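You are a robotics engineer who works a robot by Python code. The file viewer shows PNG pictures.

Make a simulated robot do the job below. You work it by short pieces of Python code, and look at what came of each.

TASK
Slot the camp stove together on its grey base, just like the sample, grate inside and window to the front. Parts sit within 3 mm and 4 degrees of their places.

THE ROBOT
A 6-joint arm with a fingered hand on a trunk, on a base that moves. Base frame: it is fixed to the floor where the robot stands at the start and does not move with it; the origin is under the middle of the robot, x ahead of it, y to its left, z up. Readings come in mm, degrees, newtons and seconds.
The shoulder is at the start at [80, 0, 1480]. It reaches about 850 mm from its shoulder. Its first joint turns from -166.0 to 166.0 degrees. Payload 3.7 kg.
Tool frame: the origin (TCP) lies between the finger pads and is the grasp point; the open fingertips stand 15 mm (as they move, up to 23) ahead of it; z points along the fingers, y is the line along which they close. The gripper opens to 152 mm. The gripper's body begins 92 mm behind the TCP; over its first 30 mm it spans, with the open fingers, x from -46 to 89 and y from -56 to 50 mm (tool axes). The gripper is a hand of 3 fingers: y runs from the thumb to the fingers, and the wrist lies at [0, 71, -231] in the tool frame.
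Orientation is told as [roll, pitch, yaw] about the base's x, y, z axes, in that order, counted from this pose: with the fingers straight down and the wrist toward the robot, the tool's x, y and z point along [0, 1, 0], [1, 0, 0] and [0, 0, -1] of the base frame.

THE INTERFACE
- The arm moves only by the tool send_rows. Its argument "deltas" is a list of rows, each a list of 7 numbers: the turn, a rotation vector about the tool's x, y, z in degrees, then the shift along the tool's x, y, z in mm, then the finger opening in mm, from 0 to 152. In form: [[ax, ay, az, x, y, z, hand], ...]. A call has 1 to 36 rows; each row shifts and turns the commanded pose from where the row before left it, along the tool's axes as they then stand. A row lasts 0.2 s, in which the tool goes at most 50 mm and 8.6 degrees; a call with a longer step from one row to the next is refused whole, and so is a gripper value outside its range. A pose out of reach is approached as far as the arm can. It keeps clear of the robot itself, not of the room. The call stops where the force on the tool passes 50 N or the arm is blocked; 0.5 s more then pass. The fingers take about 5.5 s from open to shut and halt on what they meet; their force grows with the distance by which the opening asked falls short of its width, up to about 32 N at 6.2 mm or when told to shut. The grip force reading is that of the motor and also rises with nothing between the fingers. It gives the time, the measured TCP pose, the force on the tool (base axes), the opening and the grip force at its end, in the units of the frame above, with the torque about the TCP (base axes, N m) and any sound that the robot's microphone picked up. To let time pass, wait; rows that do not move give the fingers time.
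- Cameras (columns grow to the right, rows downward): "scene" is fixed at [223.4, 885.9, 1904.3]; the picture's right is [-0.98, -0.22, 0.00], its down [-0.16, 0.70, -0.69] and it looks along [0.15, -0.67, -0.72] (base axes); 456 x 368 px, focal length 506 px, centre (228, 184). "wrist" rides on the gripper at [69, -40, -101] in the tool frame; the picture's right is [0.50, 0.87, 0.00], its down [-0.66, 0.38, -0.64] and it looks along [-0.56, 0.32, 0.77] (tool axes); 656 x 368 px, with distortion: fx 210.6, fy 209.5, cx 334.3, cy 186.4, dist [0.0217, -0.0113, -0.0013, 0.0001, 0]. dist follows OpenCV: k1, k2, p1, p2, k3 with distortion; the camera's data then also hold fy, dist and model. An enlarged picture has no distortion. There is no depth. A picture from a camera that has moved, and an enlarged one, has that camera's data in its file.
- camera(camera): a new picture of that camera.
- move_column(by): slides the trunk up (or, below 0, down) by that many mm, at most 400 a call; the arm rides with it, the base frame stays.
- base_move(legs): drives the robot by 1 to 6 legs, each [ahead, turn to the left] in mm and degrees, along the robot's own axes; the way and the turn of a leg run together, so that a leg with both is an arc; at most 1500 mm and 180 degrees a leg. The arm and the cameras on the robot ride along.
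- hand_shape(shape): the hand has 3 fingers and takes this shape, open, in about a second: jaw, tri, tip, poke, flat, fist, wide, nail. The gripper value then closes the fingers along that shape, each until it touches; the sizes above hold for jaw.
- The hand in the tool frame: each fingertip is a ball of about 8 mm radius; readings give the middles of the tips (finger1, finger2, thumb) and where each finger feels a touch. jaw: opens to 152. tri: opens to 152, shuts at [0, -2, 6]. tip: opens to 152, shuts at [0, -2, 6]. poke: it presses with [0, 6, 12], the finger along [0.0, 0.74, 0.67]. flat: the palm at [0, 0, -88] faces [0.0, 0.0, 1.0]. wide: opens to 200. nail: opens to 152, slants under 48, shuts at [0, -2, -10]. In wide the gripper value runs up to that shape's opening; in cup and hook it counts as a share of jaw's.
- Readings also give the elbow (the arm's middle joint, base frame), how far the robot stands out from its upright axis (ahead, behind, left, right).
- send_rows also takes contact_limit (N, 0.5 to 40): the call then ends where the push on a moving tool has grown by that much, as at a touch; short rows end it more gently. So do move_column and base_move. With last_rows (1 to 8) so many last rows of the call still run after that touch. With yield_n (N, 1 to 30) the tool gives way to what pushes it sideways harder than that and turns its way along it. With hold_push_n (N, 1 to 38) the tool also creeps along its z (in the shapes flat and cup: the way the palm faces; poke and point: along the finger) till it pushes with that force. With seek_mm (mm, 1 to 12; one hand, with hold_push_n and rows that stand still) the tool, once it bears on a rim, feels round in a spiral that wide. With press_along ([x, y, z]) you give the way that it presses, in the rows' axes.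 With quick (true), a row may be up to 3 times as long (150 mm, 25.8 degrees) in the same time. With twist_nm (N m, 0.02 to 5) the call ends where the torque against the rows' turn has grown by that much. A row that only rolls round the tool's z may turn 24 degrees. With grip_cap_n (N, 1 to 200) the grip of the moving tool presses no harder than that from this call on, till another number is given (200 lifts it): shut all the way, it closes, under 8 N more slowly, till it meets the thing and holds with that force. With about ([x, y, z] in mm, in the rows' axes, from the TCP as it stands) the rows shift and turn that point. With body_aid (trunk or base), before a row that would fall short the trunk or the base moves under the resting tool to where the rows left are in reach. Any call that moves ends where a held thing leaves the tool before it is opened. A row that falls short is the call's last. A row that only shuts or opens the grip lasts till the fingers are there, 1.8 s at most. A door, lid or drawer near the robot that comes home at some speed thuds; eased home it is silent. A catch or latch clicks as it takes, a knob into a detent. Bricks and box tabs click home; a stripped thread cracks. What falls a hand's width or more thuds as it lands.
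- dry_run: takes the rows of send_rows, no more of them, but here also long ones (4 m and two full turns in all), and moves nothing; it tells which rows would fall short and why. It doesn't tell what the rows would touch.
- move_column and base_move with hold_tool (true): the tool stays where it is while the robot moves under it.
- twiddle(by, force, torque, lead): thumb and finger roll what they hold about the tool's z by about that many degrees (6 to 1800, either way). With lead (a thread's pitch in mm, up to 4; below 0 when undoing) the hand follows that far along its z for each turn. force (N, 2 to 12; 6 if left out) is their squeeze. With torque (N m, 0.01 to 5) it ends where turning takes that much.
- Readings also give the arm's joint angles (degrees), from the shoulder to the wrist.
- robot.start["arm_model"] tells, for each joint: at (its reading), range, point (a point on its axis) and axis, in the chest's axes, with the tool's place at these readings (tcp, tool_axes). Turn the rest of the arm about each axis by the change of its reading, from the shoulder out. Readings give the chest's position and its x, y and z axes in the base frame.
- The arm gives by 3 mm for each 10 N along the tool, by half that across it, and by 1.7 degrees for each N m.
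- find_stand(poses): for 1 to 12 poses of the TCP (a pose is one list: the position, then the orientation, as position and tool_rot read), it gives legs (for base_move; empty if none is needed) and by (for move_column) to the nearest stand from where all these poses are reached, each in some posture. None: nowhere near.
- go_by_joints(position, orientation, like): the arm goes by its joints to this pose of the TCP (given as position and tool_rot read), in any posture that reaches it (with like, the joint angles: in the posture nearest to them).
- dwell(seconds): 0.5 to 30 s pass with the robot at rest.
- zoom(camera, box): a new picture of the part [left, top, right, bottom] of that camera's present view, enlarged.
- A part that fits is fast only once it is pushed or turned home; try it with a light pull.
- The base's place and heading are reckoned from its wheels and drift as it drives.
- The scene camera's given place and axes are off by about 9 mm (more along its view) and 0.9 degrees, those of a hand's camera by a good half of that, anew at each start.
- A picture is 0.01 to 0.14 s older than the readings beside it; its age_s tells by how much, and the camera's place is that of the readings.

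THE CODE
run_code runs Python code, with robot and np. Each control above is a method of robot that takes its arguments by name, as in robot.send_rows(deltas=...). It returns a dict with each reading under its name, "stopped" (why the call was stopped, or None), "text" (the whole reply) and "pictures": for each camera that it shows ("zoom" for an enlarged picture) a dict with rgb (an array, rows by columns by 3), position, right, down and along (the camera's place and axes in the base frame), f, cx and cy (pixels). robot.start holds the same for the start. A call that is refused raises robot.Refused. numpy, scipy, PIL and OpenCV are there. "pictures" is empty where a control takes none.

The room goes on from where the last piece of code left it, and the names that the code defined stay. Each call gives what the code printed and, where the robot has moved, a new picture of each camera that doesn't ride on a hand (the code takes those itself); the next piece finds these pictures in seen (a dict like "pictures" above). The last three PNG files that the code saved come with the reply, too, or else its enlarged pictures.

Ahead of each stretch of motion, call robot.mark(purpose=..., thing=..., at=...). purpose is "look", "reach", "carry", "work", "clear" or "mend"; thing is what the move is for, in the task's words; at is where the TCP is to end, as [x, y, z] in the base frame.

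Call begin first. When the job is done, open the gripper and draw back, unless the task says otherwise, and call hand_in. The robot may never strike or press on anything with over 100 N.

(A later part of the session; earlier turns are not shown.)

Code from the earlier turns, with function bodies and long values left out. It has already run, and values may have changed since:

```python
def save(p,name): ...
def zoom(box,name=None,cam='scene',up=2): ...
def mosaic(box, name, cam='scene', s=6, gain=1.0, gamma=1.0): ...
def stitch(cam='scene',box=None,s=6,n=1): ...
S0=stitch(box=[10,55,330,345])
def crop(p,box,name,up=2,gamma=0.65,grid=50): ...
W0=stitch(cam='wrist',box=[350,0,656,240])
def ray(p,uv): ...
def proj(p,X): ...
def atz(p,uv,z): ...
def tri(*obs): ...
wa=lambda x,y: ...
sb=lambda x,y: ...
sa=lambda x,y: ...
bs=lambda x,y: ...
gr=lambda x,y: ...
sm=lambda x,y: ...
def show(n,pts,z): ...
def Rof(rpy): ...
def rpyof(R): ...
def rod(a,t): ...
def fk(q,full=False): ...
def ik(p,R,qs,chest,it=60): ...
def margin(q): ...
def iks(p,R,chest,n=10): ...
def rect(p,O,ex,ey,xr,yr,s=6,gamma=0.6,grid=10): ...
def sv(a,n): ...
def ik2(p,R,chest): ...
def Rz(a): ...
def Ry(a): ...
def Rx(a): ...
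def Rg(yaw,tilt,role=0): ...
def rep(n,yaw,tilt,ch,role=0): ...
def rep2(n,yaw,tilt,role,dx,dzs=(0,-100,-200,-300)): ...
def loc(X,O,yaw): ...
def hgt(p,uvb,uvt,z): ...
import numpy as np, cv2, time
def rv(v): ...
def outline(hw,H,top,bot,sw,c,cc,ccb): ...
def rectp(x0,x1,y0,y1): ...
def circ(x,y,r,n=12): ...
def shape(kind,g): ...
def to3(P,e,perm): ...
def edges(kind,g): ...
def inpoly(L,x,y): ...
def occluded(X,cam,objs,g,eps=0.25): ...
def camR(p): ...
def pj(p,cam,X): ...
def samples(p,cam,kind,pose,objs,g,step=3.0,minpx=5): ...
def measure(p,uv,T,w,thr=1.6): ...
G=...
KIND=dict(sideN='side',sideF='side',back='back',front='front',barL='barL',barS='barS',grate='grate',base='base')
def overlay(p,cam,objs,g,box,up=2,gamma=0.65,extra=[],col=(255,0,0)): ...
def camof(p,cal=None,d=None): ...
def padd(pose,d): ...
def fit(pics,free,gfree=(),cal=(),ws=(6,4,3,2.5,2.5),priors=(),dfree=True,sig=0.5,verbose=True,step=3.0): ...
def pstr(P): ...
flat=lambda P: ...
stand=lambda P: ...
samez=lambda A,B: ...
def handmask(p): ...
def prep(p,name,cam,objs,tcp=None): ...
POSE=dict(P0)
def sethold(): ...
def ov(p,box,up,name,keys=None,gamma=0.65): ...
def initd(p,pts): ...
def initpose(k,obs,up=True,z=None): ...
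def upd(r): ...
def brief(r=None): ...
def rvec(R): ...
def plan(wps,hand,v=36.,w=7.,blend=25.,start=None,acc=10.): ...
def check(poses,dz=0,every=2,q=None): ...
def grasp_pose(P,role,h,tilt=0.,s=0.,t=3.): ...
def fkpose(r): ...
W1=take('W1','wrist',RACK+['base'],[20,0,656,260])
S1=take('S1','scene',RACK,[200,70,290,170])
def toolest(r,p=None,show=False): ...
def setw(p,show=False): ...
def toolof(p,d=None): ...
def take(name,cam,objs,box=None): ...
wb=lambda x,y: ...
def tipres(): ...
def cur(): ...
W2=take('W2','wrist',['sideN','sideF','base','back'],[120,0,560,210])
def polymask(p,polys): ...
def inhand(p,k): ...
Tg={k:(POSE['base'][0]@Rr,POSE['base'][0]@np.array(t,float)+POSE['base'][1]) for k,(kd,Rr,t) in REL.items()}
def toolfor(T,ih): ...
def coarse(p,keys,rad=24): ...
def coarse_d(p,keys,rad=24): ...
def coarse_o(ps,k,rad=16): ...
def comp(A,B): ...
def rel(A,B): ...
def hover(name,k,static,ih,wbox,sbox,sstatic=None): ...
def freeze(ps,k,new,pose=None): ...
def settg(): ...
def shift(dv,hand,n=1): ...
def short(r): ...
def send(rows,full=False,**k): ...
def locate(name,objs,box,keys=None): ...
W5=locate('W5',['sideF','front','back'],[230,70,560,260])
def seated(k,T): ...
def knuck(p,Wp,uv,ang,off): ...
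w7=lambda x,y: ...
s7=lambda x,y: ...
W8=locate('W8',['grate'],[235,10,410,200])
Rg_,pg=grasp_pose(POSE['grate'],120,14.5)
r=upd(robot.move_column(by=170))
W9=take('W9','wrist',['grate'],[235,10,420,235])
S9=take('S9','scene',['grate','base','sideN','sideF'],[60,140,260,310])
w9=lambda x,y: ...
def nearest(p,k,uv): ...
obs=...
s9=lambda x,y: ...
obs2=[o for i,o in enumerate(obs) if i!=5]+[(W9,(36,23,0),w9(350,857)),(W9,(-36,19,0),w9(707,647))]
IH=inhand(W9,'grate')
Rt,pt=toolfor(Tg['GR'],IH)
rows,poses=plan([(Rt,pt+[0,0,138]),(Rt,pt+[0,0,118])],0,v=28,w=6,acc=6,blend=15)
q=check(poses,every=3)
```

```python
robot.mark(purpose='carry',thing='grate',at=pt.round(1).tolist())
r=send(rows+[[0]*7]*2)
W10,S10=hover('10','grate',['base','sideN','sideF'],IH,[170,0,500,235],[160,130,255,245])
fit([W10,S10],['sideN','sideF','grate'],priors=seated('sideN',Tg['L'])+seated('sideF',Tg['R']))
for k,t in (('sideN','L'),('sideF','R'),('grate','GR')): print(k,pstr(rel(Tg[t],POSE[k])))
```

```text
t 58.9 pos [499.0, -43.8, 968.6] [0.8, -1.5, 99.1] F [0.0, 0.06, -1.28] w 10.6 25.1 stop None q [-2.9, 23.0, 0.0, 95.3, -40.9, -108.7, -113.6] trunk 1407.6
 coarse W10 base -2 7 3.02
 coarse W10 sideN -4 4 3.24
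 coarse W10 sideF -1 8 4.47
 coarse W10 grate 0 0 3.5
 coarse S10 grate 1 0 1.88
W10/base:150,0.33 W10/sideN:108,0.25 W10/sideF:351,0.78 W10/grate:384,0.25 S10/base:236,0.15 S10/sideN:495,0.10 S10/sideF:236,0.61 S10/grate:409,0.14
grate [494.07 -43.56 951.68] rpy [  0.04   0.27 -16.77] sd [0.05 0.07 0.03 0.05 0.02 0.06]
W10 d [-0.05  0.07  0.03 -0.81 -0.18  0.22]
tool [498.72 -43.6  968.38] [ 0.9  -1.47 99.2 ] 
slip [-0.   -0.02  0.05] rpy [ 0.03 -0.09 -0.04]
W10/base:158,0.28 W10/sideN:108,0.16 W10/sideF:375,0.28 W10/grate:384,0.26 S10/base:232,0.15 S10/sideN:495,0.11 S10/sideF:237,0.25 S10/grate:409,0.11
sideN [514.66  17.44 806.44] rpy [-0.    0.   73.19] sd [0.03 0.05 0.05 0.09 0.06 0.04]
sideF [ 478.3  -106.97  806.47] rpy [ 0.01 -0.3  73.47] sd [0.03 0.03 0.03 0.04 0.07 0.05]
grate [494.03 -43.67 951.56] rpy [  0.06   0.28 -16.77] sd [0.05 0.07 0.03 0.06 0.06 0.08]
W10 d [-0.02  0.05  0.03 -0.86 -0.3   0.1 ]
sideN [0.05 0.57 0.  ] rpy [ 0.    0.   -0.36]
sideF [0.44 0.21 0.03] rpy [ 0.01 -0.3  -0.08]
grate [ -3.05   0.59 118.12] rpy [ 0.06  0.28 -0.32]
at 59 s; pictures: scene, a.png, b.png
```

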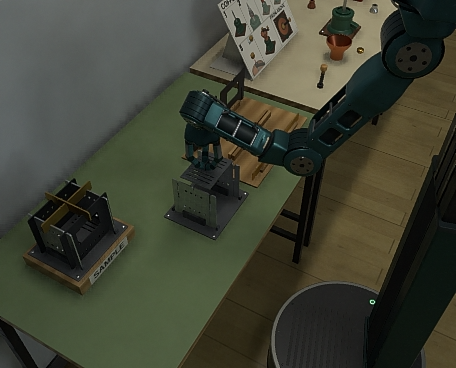

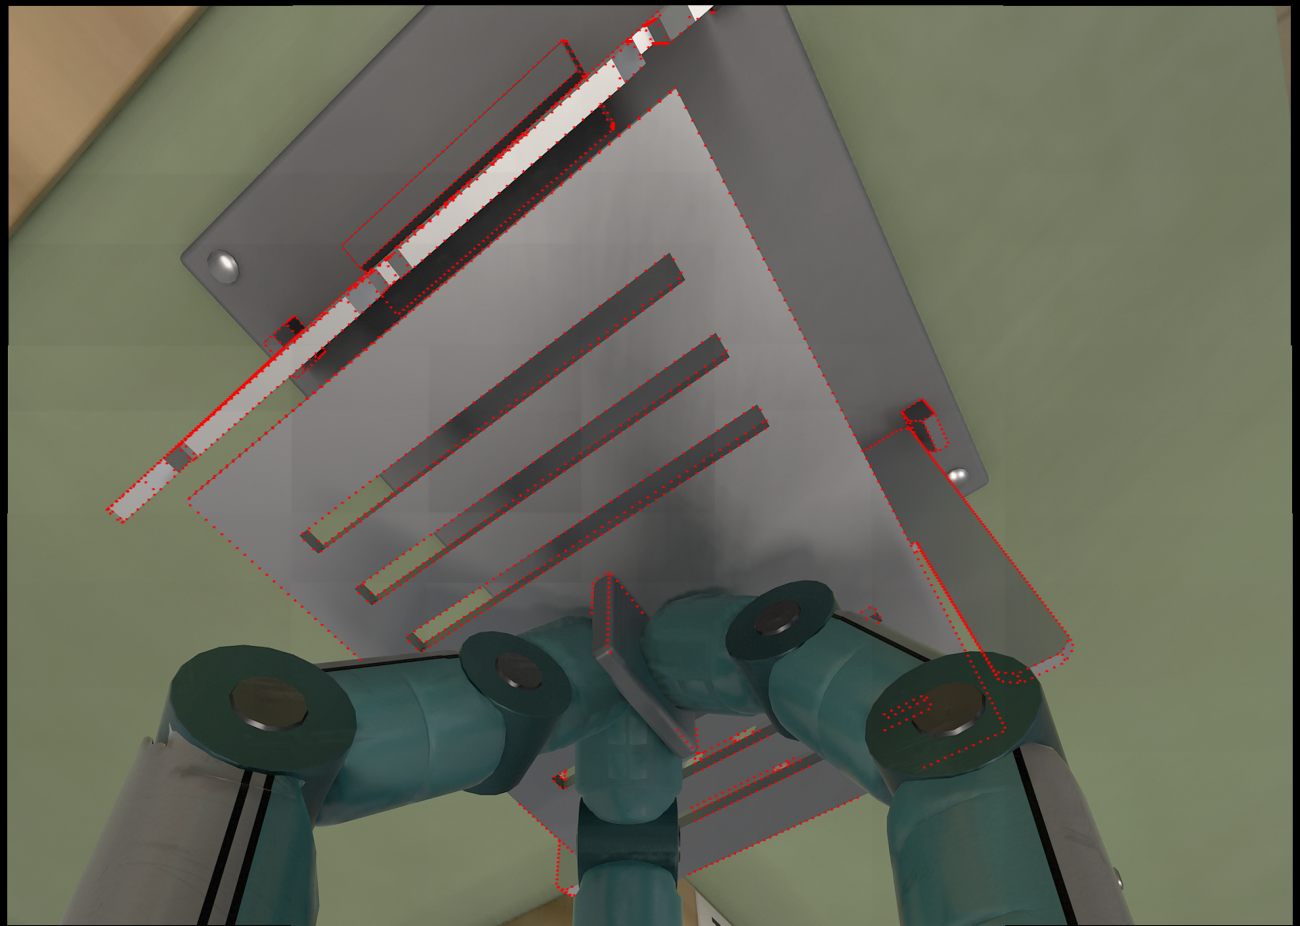

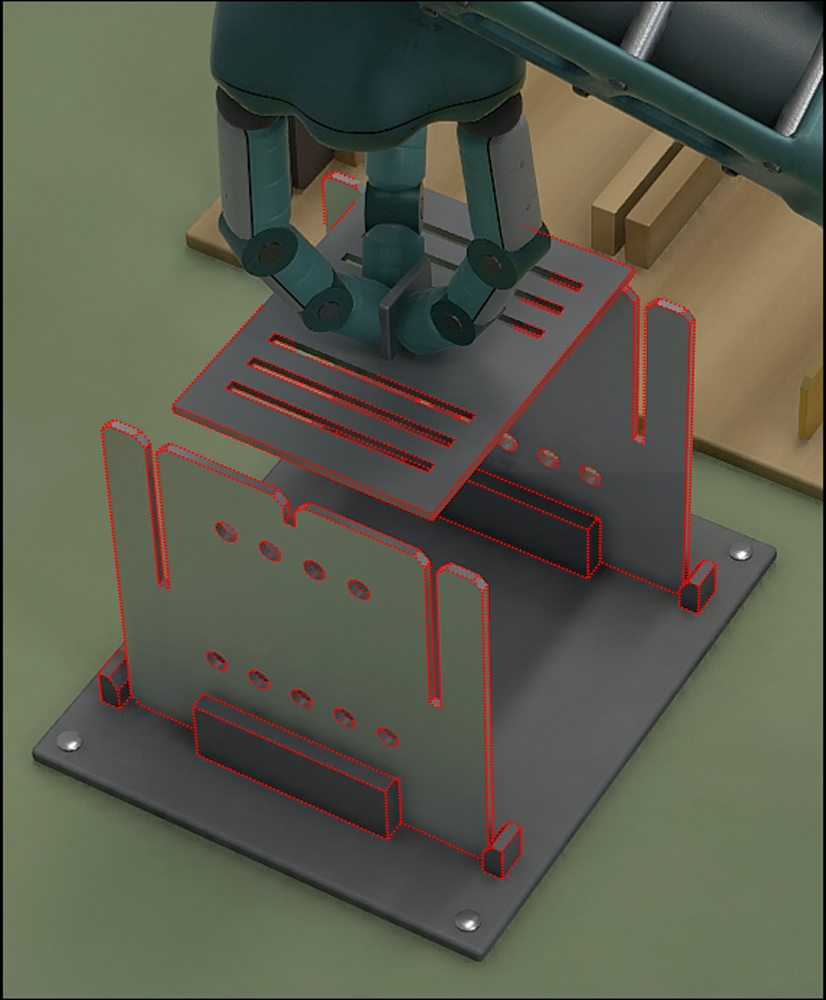

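```python
IH=inhand(W10,'grate'); TG=padd(Tg['GR'],np.array([0,0,0,-0.4,0.1,0])); Rt,pt=toolfor(TG,IH)
rows,poses=plan([(Rt,pt+[0,0,110]),(Rt,pt+[0,0,7])],0,v=5,w=1.0,acc=3,blend=2)
print(len(rows))
r=send(rows+[[0]*7]*2,contact_limit=4)
W11,S11=hover('11','grate',['base','sideN'],IH,[170,0,560,235],[160,130,255,245],sstatic=['base','sideN','sideF'])
print(pstr(rel(TG,POSE['grate'])))
```

```text
24
t 64.3 pos [502.4, -44.8, 858.3] [0.4, -1.3, 99.6] F [0.45, -0.04, -1.08] w 10.6 25.0 stop None q [-2.8, 20.1, 0.0, 75.3, -38.5, -90.3, -98.9] trunk 1407.6
 coarse W11 base -2 4 2.95
 coarse W11 sideN -3 4 3.57
 coarse W11 grate 0 0 3.28
 coarse S11 grate 0 0 1.97
W11/base:178,0.40 W11/sideN:110,0.20 W11/grate:325,0.31 S11/base:171,0.16 S11/sideN:426,0.12 S11/sideF:188,0.23 S11/grate:109,0.24
grate [498.32 -44.79 840.44] rpy [  0.02  -0.27 -16.47] sd [0.07 0.1  0.04 0.04 0.03 0.07]
W11 d [-0.03  0.01  0.02 -0.46 -0.01 -0.3 ]
tool [502.83 -44.77 857.2 ] [ 0.4  -1.24 99.57] 
slip [-0.02 -0.   -0.02] rpy [-0.01 -0.01 -0.05]
[1.78 0.63 7.  ] rpy [ 0.03 -0.27 -0.02]
at 64 s; pictures: scene, a.png, b.png
```

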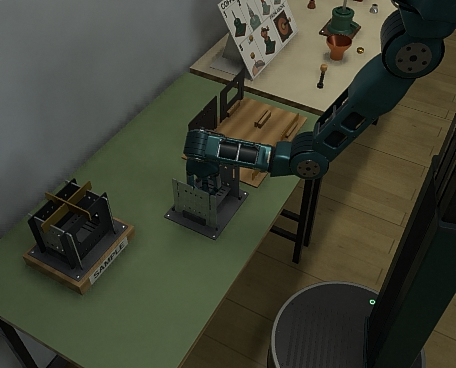

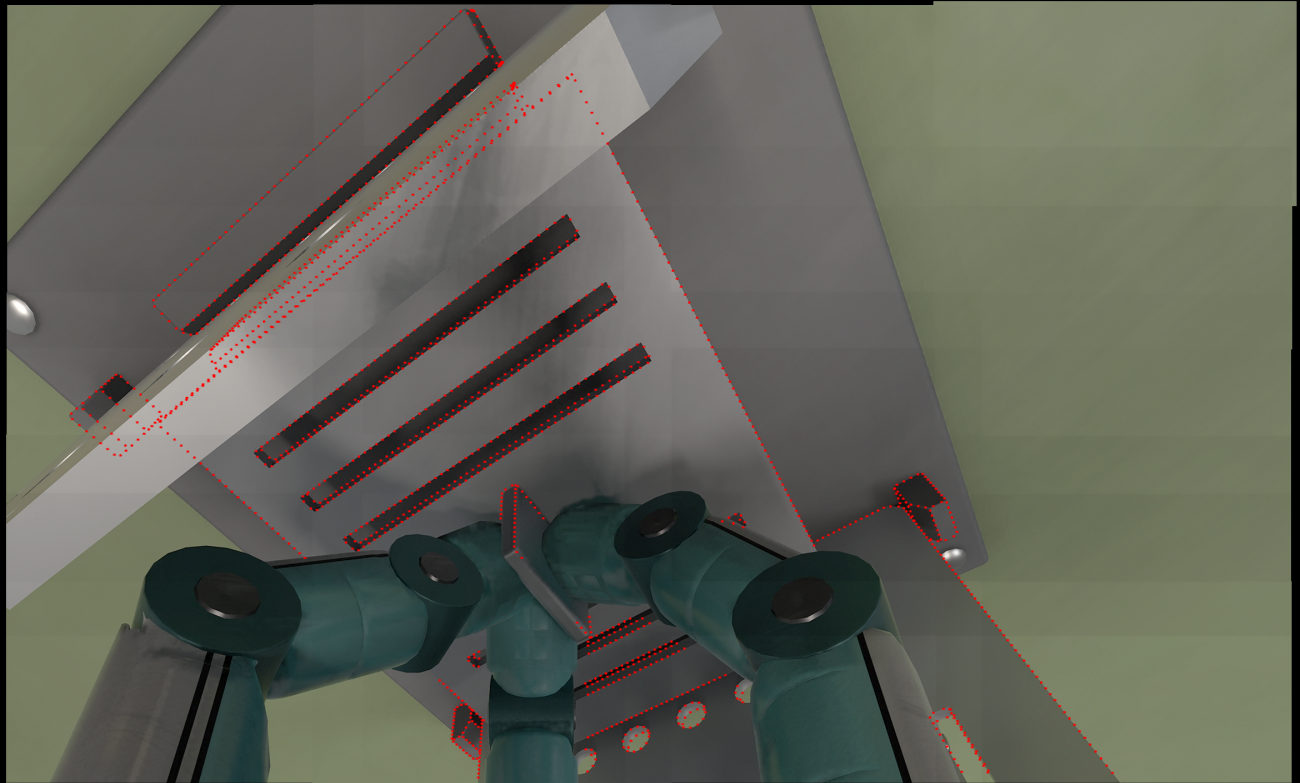

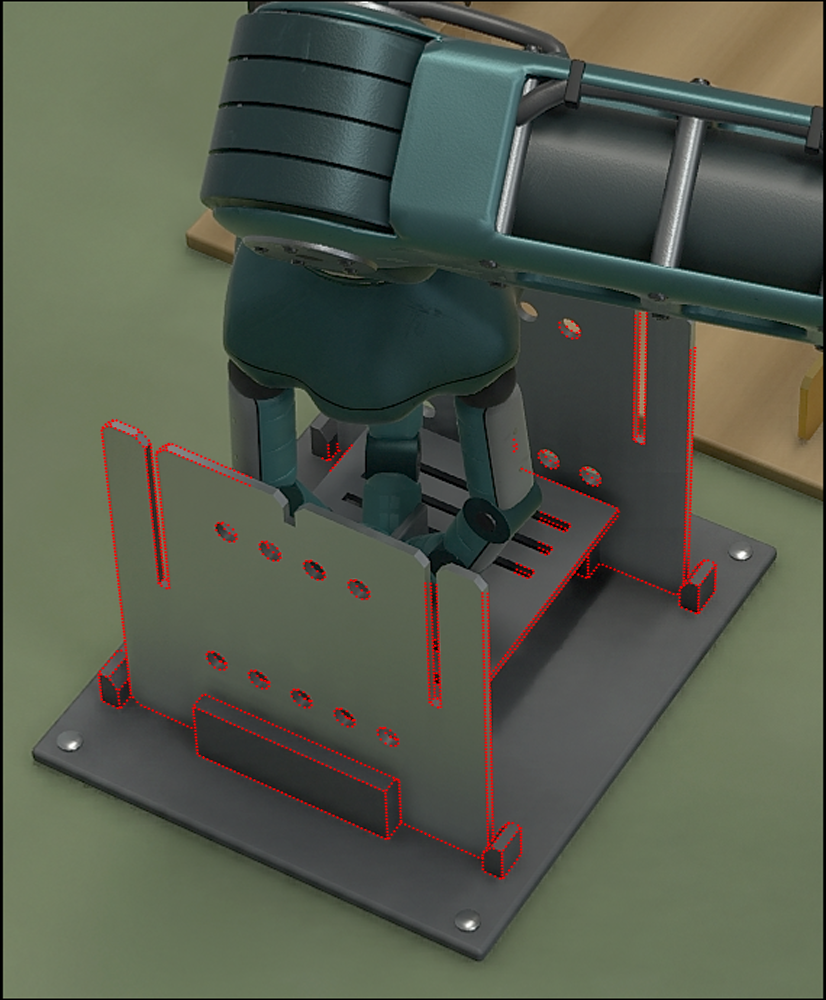

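```python
IH=inhand(W11,'grate'); Rt,pt=toolfor(padd(TG,np.array([0,-0.1,0,0.3,0.1,0])),IH)
rows,poses=plan([(Rt,pt+[0,0,3]),(Rt,pt+[0,0,-0.5])],0,v=2,w=1.0,acc=2,blend=1)
r=send(rows+[[0]*7]*3,contact_limit=4)
W12,S12=hover('12','grate',['base','sideN'],IH,[170,0,560,235],[160,130,255,245],sstatic=['base','sideN','sideF'])
print(pstr(rel(TG,POSE['grate'])))
```

```text
t 66.1 pos [501.9, -45.7, 849.6] [0.4, -1.3, 99.6] F [0.14, 0.06, -0.36] w 10.7 25.2 stop None q [-2.8, 20.0, 0.0, 73.9, -38.5, -89.1, -98.0] trunk 1407.6
 coarse W12 base -2 -1 2.65
 coarse W12 sideN -3 -3 3.49
 coarse W12 grate 0 0 2.78
 coarse S12 grate 0 0 1.92
W12/base:152,0.35 W12/sideN:92,0.25 W12/grate:297,0.32 S12/base:167,0.17 S12/sideN:429,0.12 S12/sideF:166,0.23 S12/grate:119,0.22
grate [497.21 -45.06 833.4 ] rpy [  0.02  -0.05 -16.45] sd [0.07 0.1  0.05 0.04 0.03 0.07]
W12 d [-0.01  0.01 -0.02 -0.1   0.18  0.57]
tool [501.77 -45.04 850.1 ] [ 0.4  -1.27 99.58] 
slip [-0.05 -0.02  0.07] rpy [-0.04  0.21  0.01]
[ 0.79  0.06 -0.04] rpy [ 0.02 -0.05  0.  ]
at 66 s; pictures: scene, a.png, b.png
```

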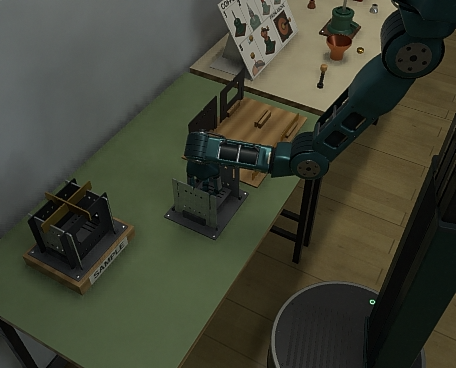

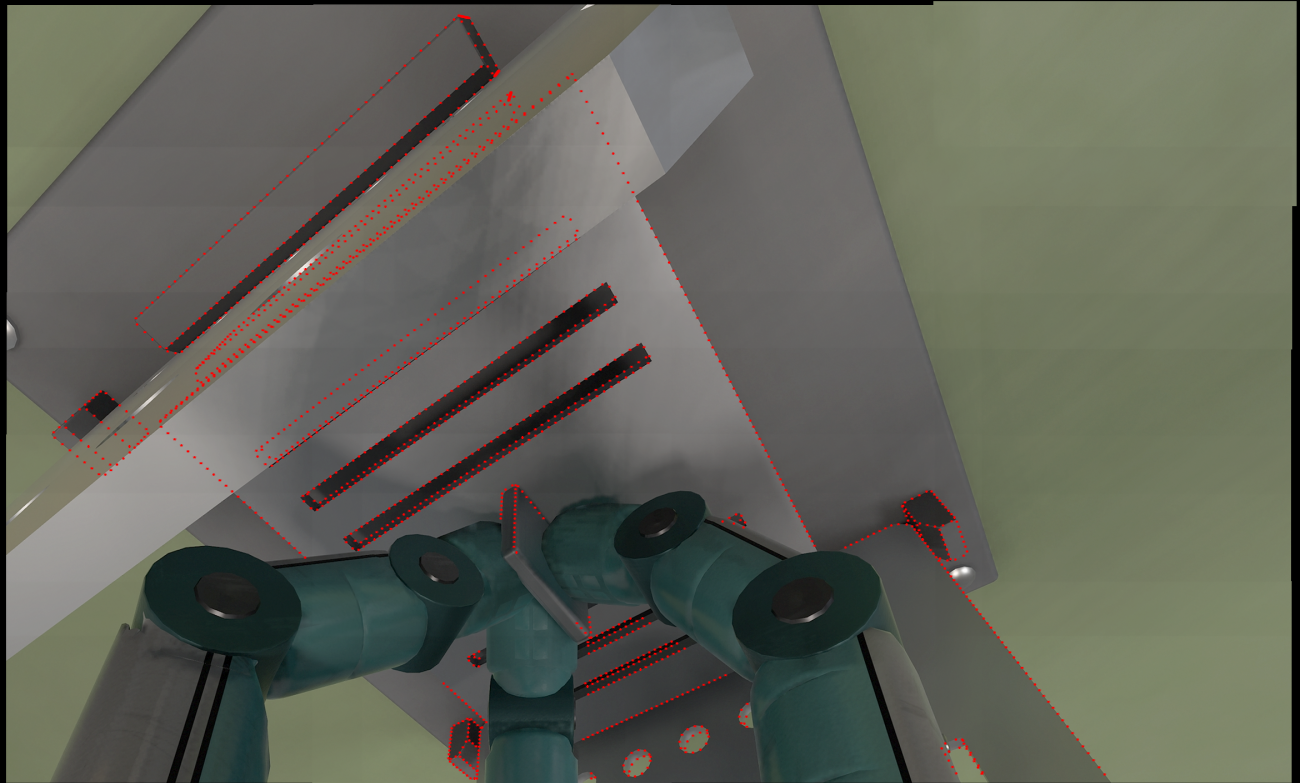

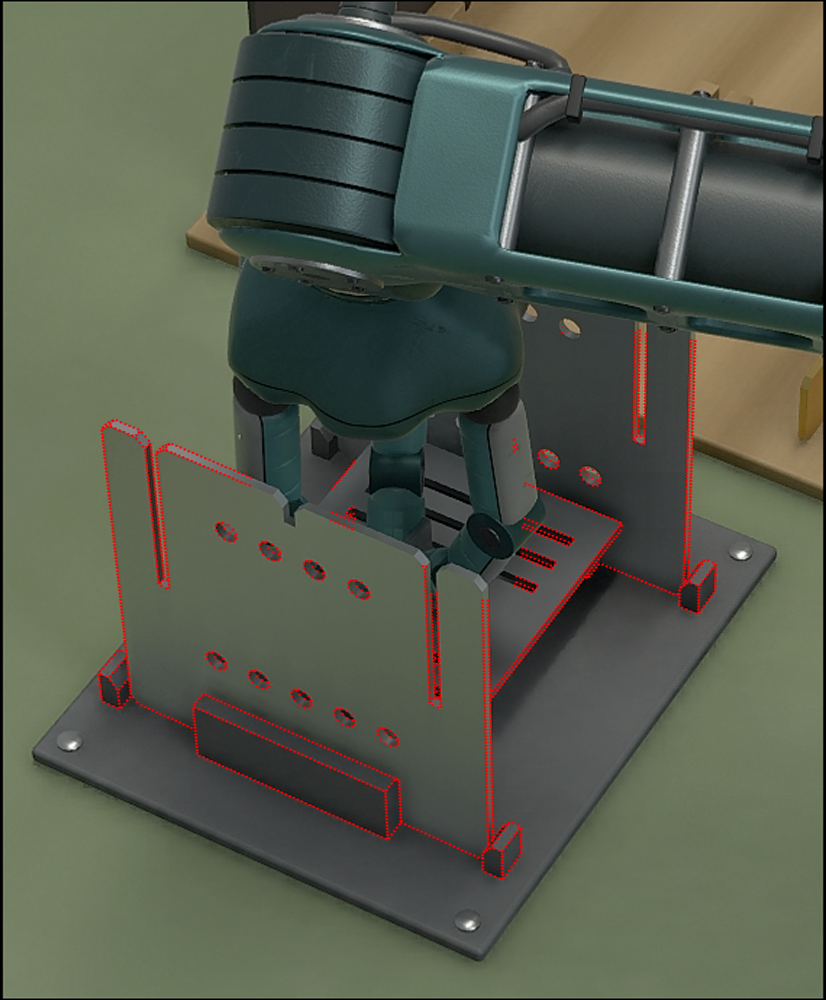

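```python
R,p=cur()
robot.mark(purpose='clear',thing='grate',at=(p+[0,0,125]).round(1).tolist())
r=send([[0,0,0,0,0,0,21]],full=True)
W13,S13=hover('13','grate',['base','sideN'],inhand(W12,'grate'),[170,0,560,235],[160,130,255,245],sstatic=['base','sideN','sideF'])
print(pstr(rel(Tg['GR'],POSE['grate'])))
```

```text
t: 67.2
position: [502.0, -45.7, 849.2]
tool_rot: [0.4, -1.2, 99.5]
ft_force: [0.4, -0.1, 0.1]
mean force: [-0.15, 0.07, 0.1]
ft_torque: [-0.02, 0.02, -0.01]
gripper_width: 20.8
finger_force: 0.0
fingertips: [[17.1, 10.0, 6.7], [-17.3, 9.7, 5.1], [-0.4, -18.9, 6.8]]
joint angles: [-2.8, 20.0, 0.0, 73.8, -38.5, -89.0, -98.0]
joints allow a turn about the tool's z of: [70.0, -60.0]
trunk travel left (down, up): [-768.0, 72.0]
robot x, y, heading: [2.5, -0.4, -0.1]
chest position: [0.8, -0.5, 1407.6]
 coarse W13 base -1 -2 2.7
 coarse W13 sideN -3 -3 3.24
 coarse W13 grate 2 2 2.67
 coarse S13 grate 0 0 1.97
W13/base:152,0.35 W13/sideN:91,0.23 W13/grate:296,0.37 S13/base:165,0.16 S13/sideN:451,0.12 S13/sideF:165,0.24 S13/grate:93,0.20
grate [497.21 -44.9  833.36] rpy [  0.03  -0.14 -16.5 ] sd [0.08 0.1  0.05 0.04 0.04 0.08]
W13 d [-0.01  0.   -0.   -0.06  0.17  0.64]
tool [501.82 -45.09 849.8 ] [ 0.39 -1.23 99.59] 
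slip [-0.12  0.21  0.26] rpy [ 0.05 -0.06 -0.06]
[ 0.34  0.32 -0.08] rpy [ 0.03 -0.14 -0.05]
at 67 s; pictures: scene, a.png, b.png
```

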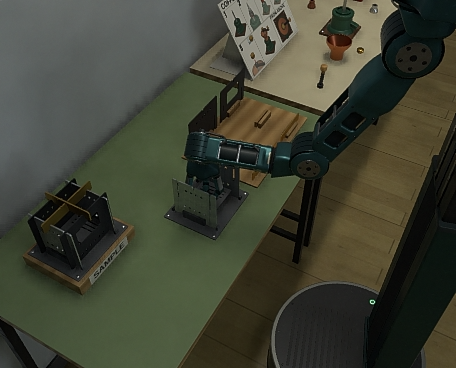

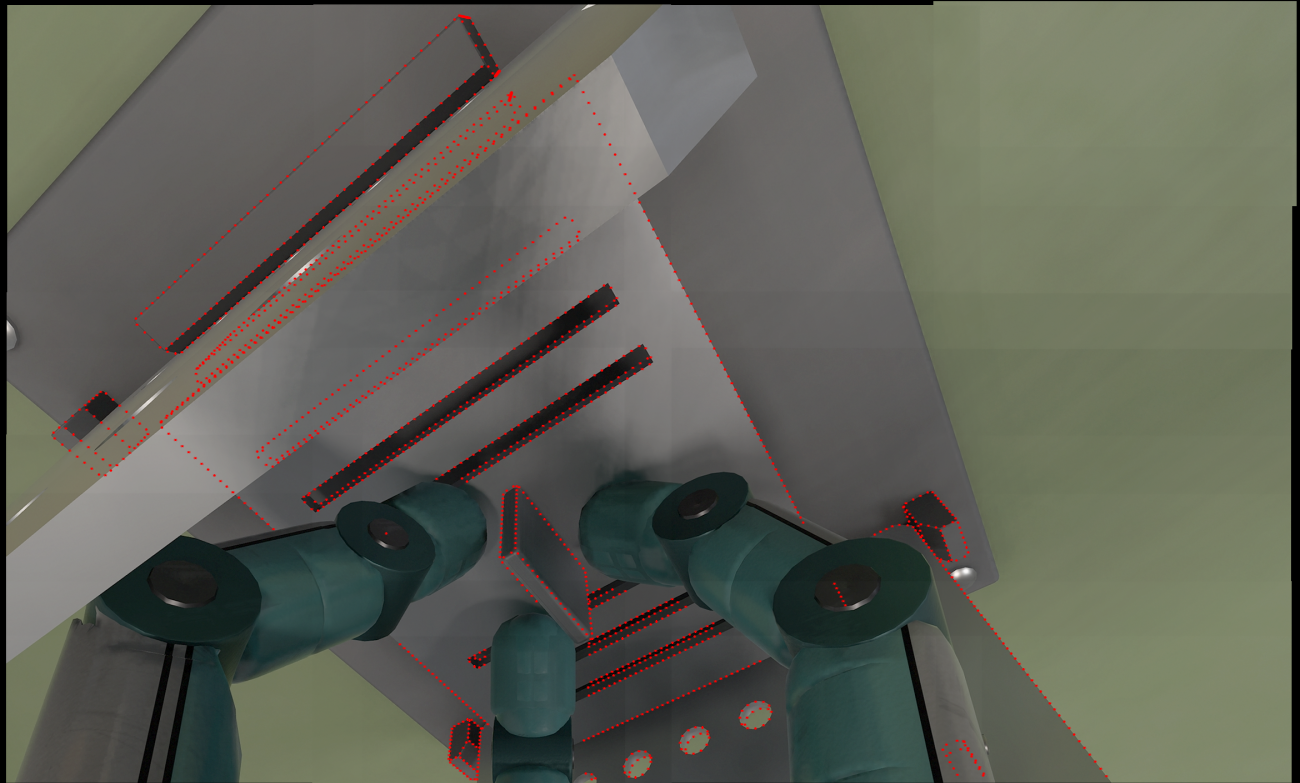

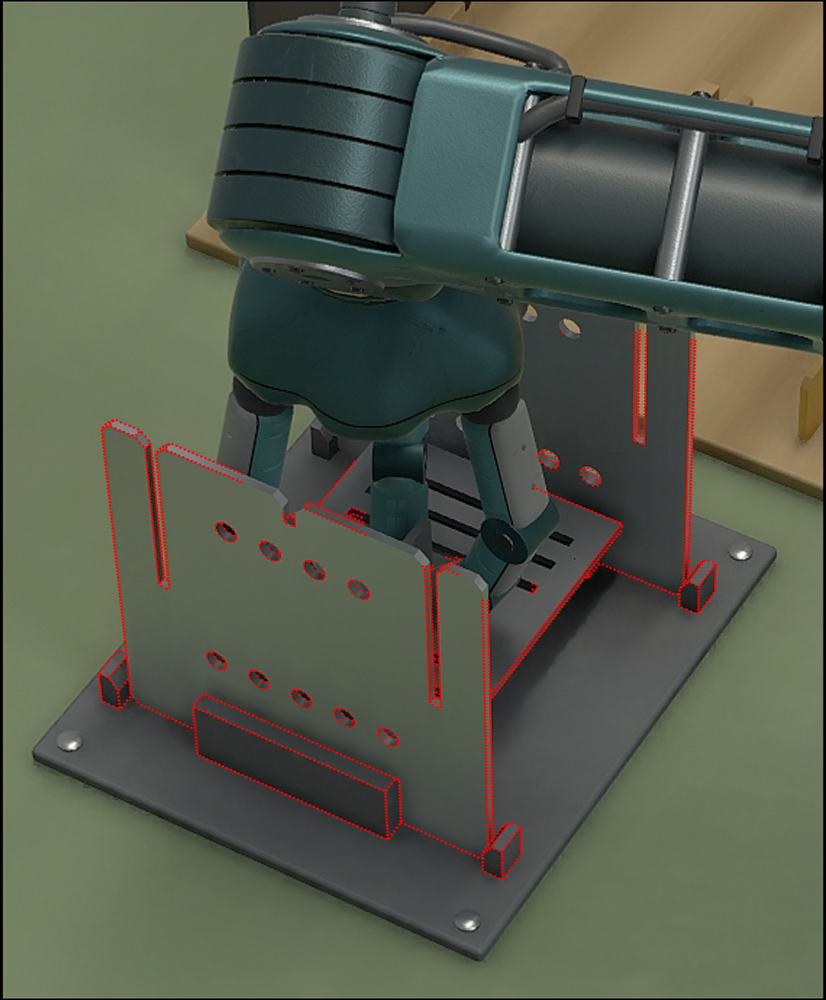

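```python
R,p=cur()
Rg_,pg=grasp_pose(POSE['back'],120,114)
rows,poses=plan([(R,p+[0,0,132]),(Rg_,pg+[0,0,52]),(Rg_,pg+[0,0,36])],21,v=28,w=6,acc=6,blend=[18,12])
for row,(Rr,pr) in zip(rows,poses):
    if pr[2]>965: row[6]=40.
rows[-1][6]=40.
check(poses,every=3); print([x[6] for x in rows])
robot.mark(purpose='reach',thing='back plate',at=pg.round(1).tolist())
r=send(rows)
w=robot.camera(camera='wrist')['pictures']['wrist']
crop(w,[0,0,656,368],'a',1.6,gamma=0.8)
W14=locate('W14',['back','base','sideN','sideF','grate'],[180,0,560,260],keys=['back'])
```

```text
0 [502. -45. 854.] [  0.  -1. 100.] [ -3.  20.  75. -38. -90. -99.] err 0.0 margin 25.1
3 [502. -45. 902.] [  0.  -1. 100.] [  -3.   20.   85.  -39.  -98. -105.] err 0.0 margin 17.0
6 [505. -56. 981.] [  0.  -1. 100.] [  -1.   24.   96.  -41. -109. -116.] err 0.0 margin 6.3
9 [ 529. -136.  981.] [  0.  -1. 101.] [   9.   28.   89.  -37. -100. -122.] err 0.0 margin 15.4
12 [ 552. -216.  981.] [  0.  -0. 102.] [  18.   35.   77.  -33.  -89. -127.] err 0.0 margin 25.7
15 [ 574. -291.  980.] [ -0.  -0. 103.] [  25.   44.   58.  -31.  -77. -128.] err 0.0 margin 37.7
18 [ 579. -309.  964.] [ -0.   0. 104.] [  27.   47.   49.  -31.  -71. -126.] err 0.0 margin 44.3
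[21.0, 21.0, 21.0, 21.0, 21.0, 21.0, 40.0, 40.0, 40.0, 40.0, 40.0, 40.0, 40.0, 40.0, 40.0, 40.0, 40.0, 40.0, 40.0]
t 71.5 pos [578.0, -308.9, 964.2] [0.1, -0.2, 103.7] F [0.3, -0.6, -0.6] w 39.4 0.0 stop None q [26.5, 47.5, 0.0, 48.3, -31.4, -70.5, -126.4] trunk 1407.6
 coarse W14 back -1 7 3.87
W14/back:320,0.18 W14/base:107,0.32 W14/sideN:72,0.18 W14/sideF:255,0.70 W14/grate:17,0.29
W14 d [-0.06 -0.04 -0.01 -0.69 -0.27 -0.02]
tool [ 577.99 -309.45  964.14] [  0.11  -0.08 103.73]
at 71 s; pictures: scene, a.png
```

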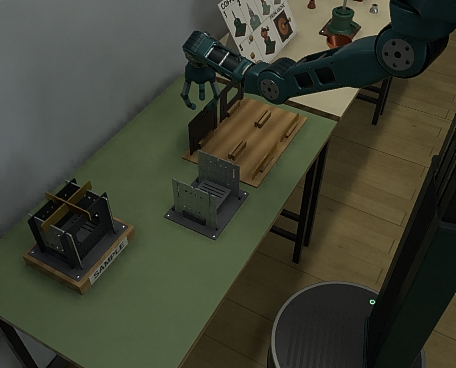

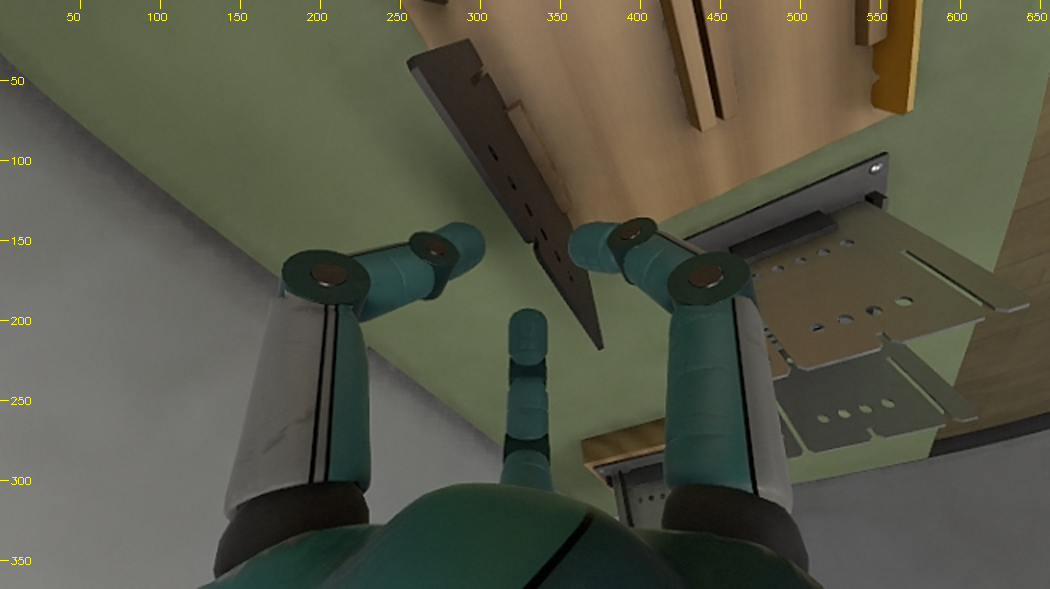

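```python
W14=locate('W14',['back','base','sideN','sideF','barL'],[240,0,656,300],keys=['back'])
S14=take('S14','scene',['base','sideN','sideF','grate'],[160,130,255,245])
lying=lambda k,T:[([k],lambda P:np.r_[rel(T,P)[1][2]/0.1,flat(P)/3])]
def report(*ks):
    for k in ks: print('  ',k,pstr(rel(Tg[TK[k]],POSE[k])))
TK=dict(sideN='L',sideF='R',grate='GR',back='B',front='F',barL='BL',barS='BS')
fit([W14,S14],['sideN','sideF','grate'],priors=seated('sideN',Tg['L'])+seated('sideF',Tg['R'])+lying('grate',Tg['GR'])); report('sideN','sideF','grate')
rows,poses=plan([(Rg_,pg+[0,0,24]),(Rg_,pg)],34,v=12,acc=5,blend=6)
r=send(rows,contact_limit=6)
if not r['stopped']:
    r=send([[0,0,0,0,0,0,0]]*2,full=True)
zoom([180,0,480,280],'a',cam='wrist',up=1); zoom([170,60,250,165],'b')
```

```text
coarse W14 back -1 7 3.74
W14/back:324,0.27 W14/base:110,0.34 W14/sideN:311,0.25 W14/sideF:402,0.40 W14/barL:65,0.46
W14 d [-0.07 -0.04 -0.02 -0.71 -0.26  0.04]
tool [ 577.97 -309.43  964.19] [  0.1   -0.07 103.72]
W14/back:321,0.23 W14/base:110,0.26 W14/sideN:309,0.25 W14/sideF:404,0.20 W14/barL:64,0.38 S14/base:198,0.14 S14/sideN:493,0.13 S14/sideF:494,0.13 S14/grate:326,0.16
sideN [514.66  17.45 806.42] rpy [-0.   -0.   73.19] sd [0.02 0.06 0.05 0.1  0.06 0.04]
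sideF [ 478.22 -107.58  806.42] rpy [ 0.01 -0.03 73.44] sd [0.02 0.04 0.04 0.08 0.05 0.03]
grate [497.11 -44.88 833.44] rpy [ -0.    -0.01 -16.43] sd [0.06 0.06 0.12 0.1  0.1  0.1 ]
W14 d [-0.05 -0.02 -0.01 -0.66 -0.28 -0.1 ]
   sideN [ 0.06  0.57 -0.01] rpy [-0.   -0.   -0.36]
   sideF [-0.17  0.11 -0.03] rpy [ 0.01 -0.03 -0.11]
   grate [0.24 0.31 0.  ] rpy [ 0.   -0.01  0.02]
t 73.4 pos [578.3, -308.6, 928.0] [0.2, 0.0, 103.3] F [-0.4, 0.1, -0.7] w 33.8 0.0 stop None q [26.4, 49.6, 0.0, 36.1, -34.0, -62.3, -119.9] trunk 1407.6
t: 76.2
position: [580.1, -309.9, 927.7]
tool_rot: [0.2, 0.0, 103.3]
ft_force: [0.6, 0.5, -0.3]
mean force: [-0.18, 0.03, -0.02]
ft_torque: [-0.02, 0.06, 0.02]
gripper_width: 0.0
finger_force: 24.9
fingertips: [[9.0, 5.7, 6.3], [-5.9, 3.2, 5.3], [-0.2, -6.3, 6.1]]
touch: [[5.2, 3.5, 5.1], -, -]
joint angles: [26.4, 49.5, 0.0, 36.4, -33.9, -62.5, -120.1]
joints allow a turn about the tool's z of: [10.0, -40.0]
trunk travel left (down, up): [-768.0, 72.0]
robot x, y, heading: [2.5, -0.4, -0.1]
chest position: [0.7, -0.5, 1407.7]
at 76 s; pictures: scene, a.png, b.png
```

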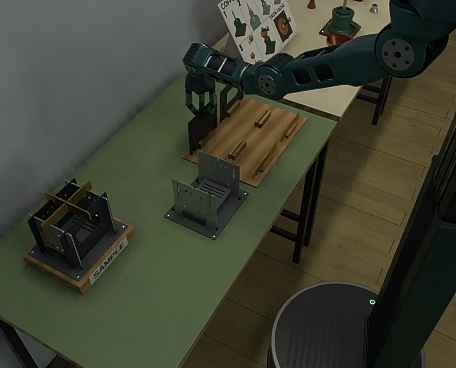

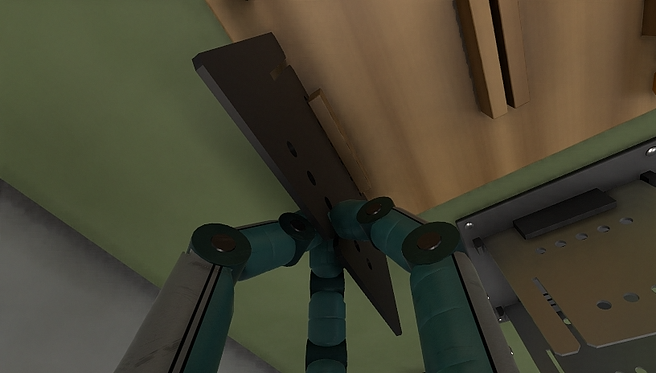

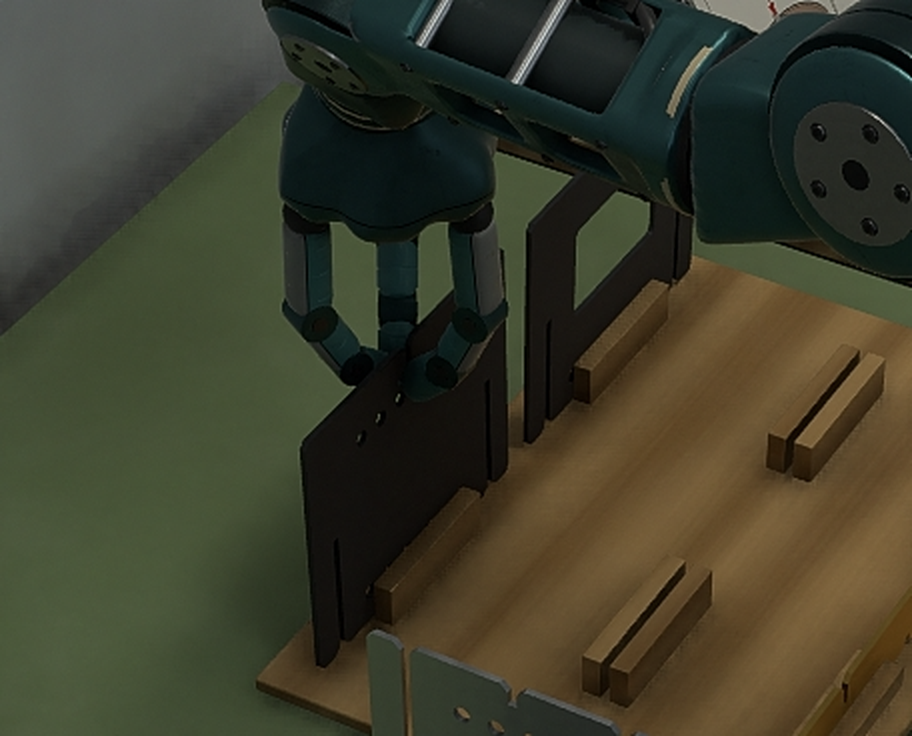

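```python
freeze([S0,W0,W1,S1,W2,W5,W14],'back','back0')
IH=rel(cur(),POSE['back']); Rt,pt=toolfor(Tg['B'],IH)
robot.mark(purpose='carry',thing='back plate',at=pt.round(1).tolist())
R,p=cur(); rows,_=plan([(R,p+[0,0,80])],0,v=22,acc=5)
r=send(rows)
if not r['stopped']:
    r=upd(robot.move_column(by=71)); short(r)
def score(p,k):
    cam=camof(p); objs=[(KIND[o],POSE[o]) for o in p['objs']]+p.get('extra',[])
    ei,fr,uv,T=samples(p,cam,KIND[k],POSE[k],objs,G); m,N,ok,g=measure(p,uv,T,3*p.get('ws',1))
    return (ok&(np.linalg.norm(m-uv,axis=1)<0.7*p.get('ws',1))).mean()
def inair(name,k,ih,wbox,sbox):
    W=take('W'+name,'wrist',[k],wbox); S=take('S'+name,'scene',[k],sbox); best=None
    P=comp(toolof(W),ih); h=np.array([0,0,113. if k[:3]!='bar' else 22.])
    for a in [(0,0,0),(0,-2,0),(0,2,0),(0,0,3),(0,0,-3),(0,-2,3),(0,2,3),(0,-2,-3),(0,2,-3)]:
        POSE[k]=padd(P,np.r_[a,h-rv(a)@h])
        import io,contextlib
        with contextlib.redirect_stdout(io.StringIO()): coarse_o([W],k,20)
        fit([W],[k],ws=(14,10,7,5,4,3,2.5),dfree=False,verbose=0); s=score(W,k)
        if best is None or s>best[0]: best=(s,POSE[k])
    POSE[k]=best[1]; print('score',best[0],pstr(POSE[k]),'slip',pstr(rel(ih,inhand(W,k))))
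    W.pop('gx');W.pop('gy')
    wb_=np.array(wbox)*6; sb_=np.array(sbox)*6
    ov(W,wb_,min(1300/(wb_[2]-wb_[0]),1000/(wb_[3]-wb_[1])),'a',gamma=0.5); ov(S,sb_,800/(sb_[3]-sb_[1]),'b',gamma=0.5)
    return W,S
W15,S15=inair('15','back',IH,[245,5,420,275],[175,30,255,130])
```

```text
t 78.8 pos [579.6, -310.3, 1007.2] [0.1, 0.0, 103.3] F [0.0, 0.3, -1.7] w 0.0 25.2 stop None q [26.4, 48.4, 0.0, 56.0, -30.4, -78.2, -130.4] trunk 1407.7
t 80.3 pos [579.5, -310.1, 1079.1] [0.1, 0.0, 103.3] F [-0.2, -0.4, -3.2] w 0.0 24.5 stop None q [26.4, 48.4, 0.0, 55.9, -30.4, -78.0, -130.4] trunk 1479.1
score 0.8537859007832899 [ 580.16 -308.87  960.24] rpy [  0.3   -1.78 -17.26] slip [4.55 0.42 0.98] rpy [ 0.25 -1.64 -0.77]
at 80 s; pictures: scene, a.png, b.png
```

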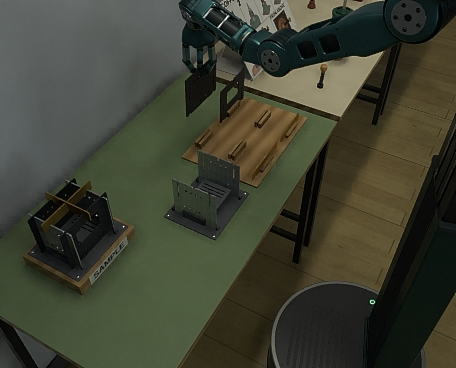

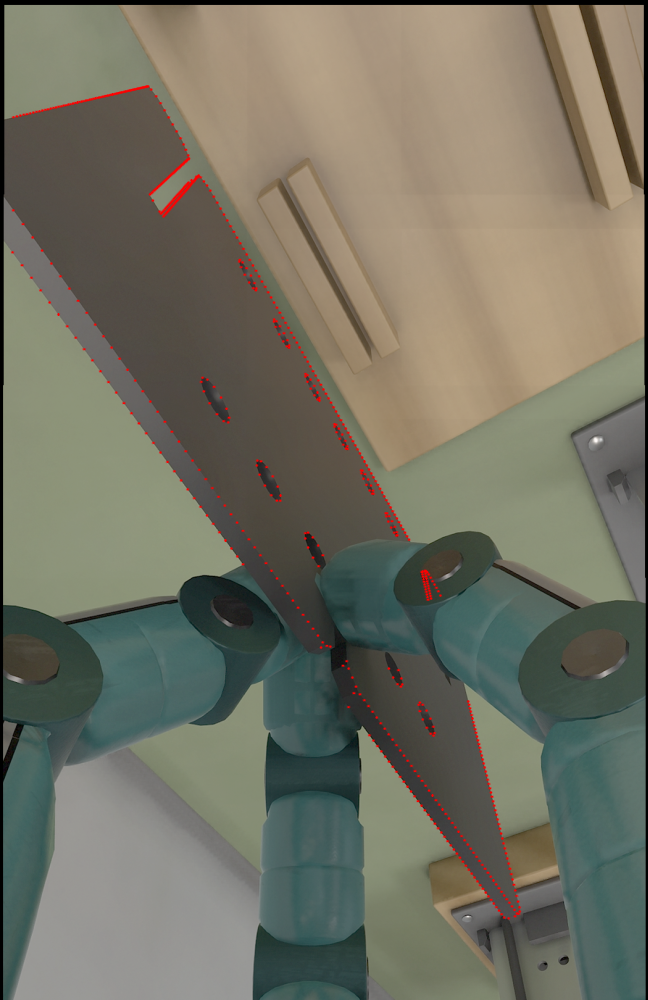

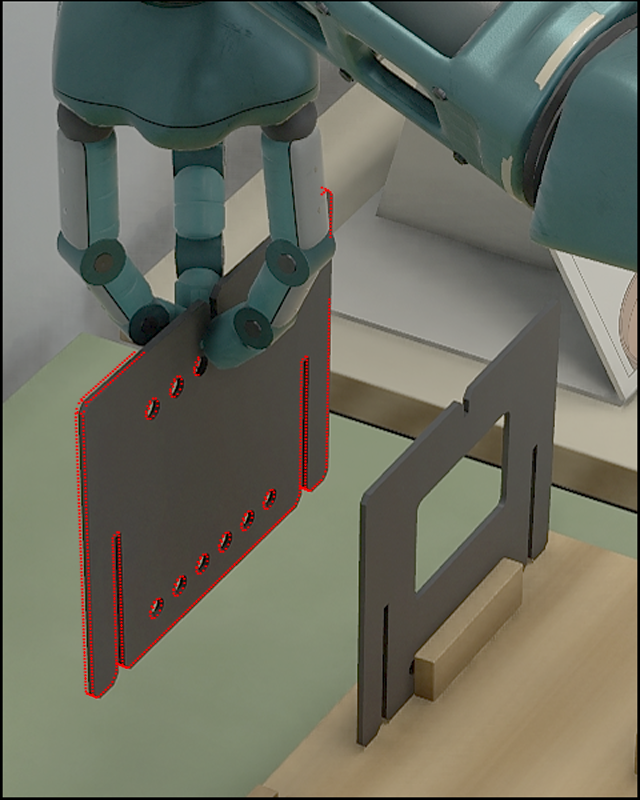

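```python
def slot_target(u,h=125,z=0):
    a=POSE['sideN'][0]@np.array([0,-u,h])+POSE['sideN'][1]; b=POSE['sideF'][0]@np.array([0,-u,h])+POSE['sideF'][1]
    d=a-b; yaw=np.degrees(np.arctan2(d[1],d[0]))-90; c=(a+b)/2; c[2]=POSE['base'][1][2]+z
    print('span',np.linalg.norm(d)); return Rz(yaw),c
TB=slot_target(50); print(pstr(rel(Tg['B'],TB)))
IH=inhand(W15,'back'); Rt,pt=toolfor(TB,IH)
rows,poses=plan([(Rt,pt+[0,0,154]),(Rt,pt+[0,0,137]+0)],0,v=26,w=6,acc=5,blend=10)
check(poses,every=4)
r=send(rows+[[0]*7]*2)
ST_=['base','sideN','sideF','grate']
W16,S16=hover('16','back',ST_,IH,[235,5,440,275],[160,90,255,245])
print('err',pstr(rel(TB,POSE['back'])))
```

```text
span 130.07906020049631
[-0.34 -0.3  -0.  ] rpy [0.   0.   0.21]
0 [ 580. -306. 1079.] [  0.  -0. 103.] [  26.   48.   57.  -30.  -79. -130.] err 0.0 margin 36.4
4 [ 572. -243. 1079.] [  1.  -0. 104.] [  20.   41.   70.  -33.  -88. -129.] err 0.0 margin 27.4
8 [ 558. -140. 1079.] [  1.  -0. 104.] [   9.   35.   83.  -37.  -99. -125.] err 0.0 margin 16.1
12 [ 548.  -61. 1074.] [  2.  -1. 104.] [  -1.   32.   86.  -40. -105. -120.] err 0.0 margin 9.7
14 [ 548.  -60. 1062.] [  2.  -1. 104.] [  -1.   32.   85.  -40. -104. -118.] err 0.0 margin 11.3
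t 83.8 pos [548.7, -61.0, 1061.6] [1.5, -0.6, 104.0] F [0.26, 0.3, -2.42] w 0.0 24.9 stop None q [-0.9, 31.4, 0.0, 85.4, -39.9, -103.7, -118.2] trunk 1479.0
 coarse W16 base 0 3 2.42
 coarse W16 sideN 0 2 3.28
 coarse W16 sideF -1 2 2.03
 coarse W16 grate 0 3 3.34
 coarse W16 back 1 1 3.04
 coarse S16 back 0 0 2.22
W16/base:100,0.33 W16/sideN:361,0.23 W16/sideF:189,0.39 W16/grate:595,0.23 W16/back:366,0.31 S16/base:196,0.15 S16/sideN:480,0.12 S16/sideF:472,0.13 S16/grate:326,0.16 S16/back:414,0.11
back [544.59 -59.69 942.97] rpy [  0.07  -0.17 -16.43] sd [0.03 0.03 0.02 0.04 0.05 0.09]
W16 d [-0.    0.02  0.05 -0.21 -0.19 -0.09]
tool [ 548.05  -60.66 1061.48] [  1.54  -0.6  104.14] 
slip [-0.17  0.1   0.05] rpy [ 0.04  0.08 -0.05]
err [  0.31  -0.15 136.53] rpy [ 0.07 -0.17 -0.19]
at 84 s; pictures: scene, a.png, b.png
```

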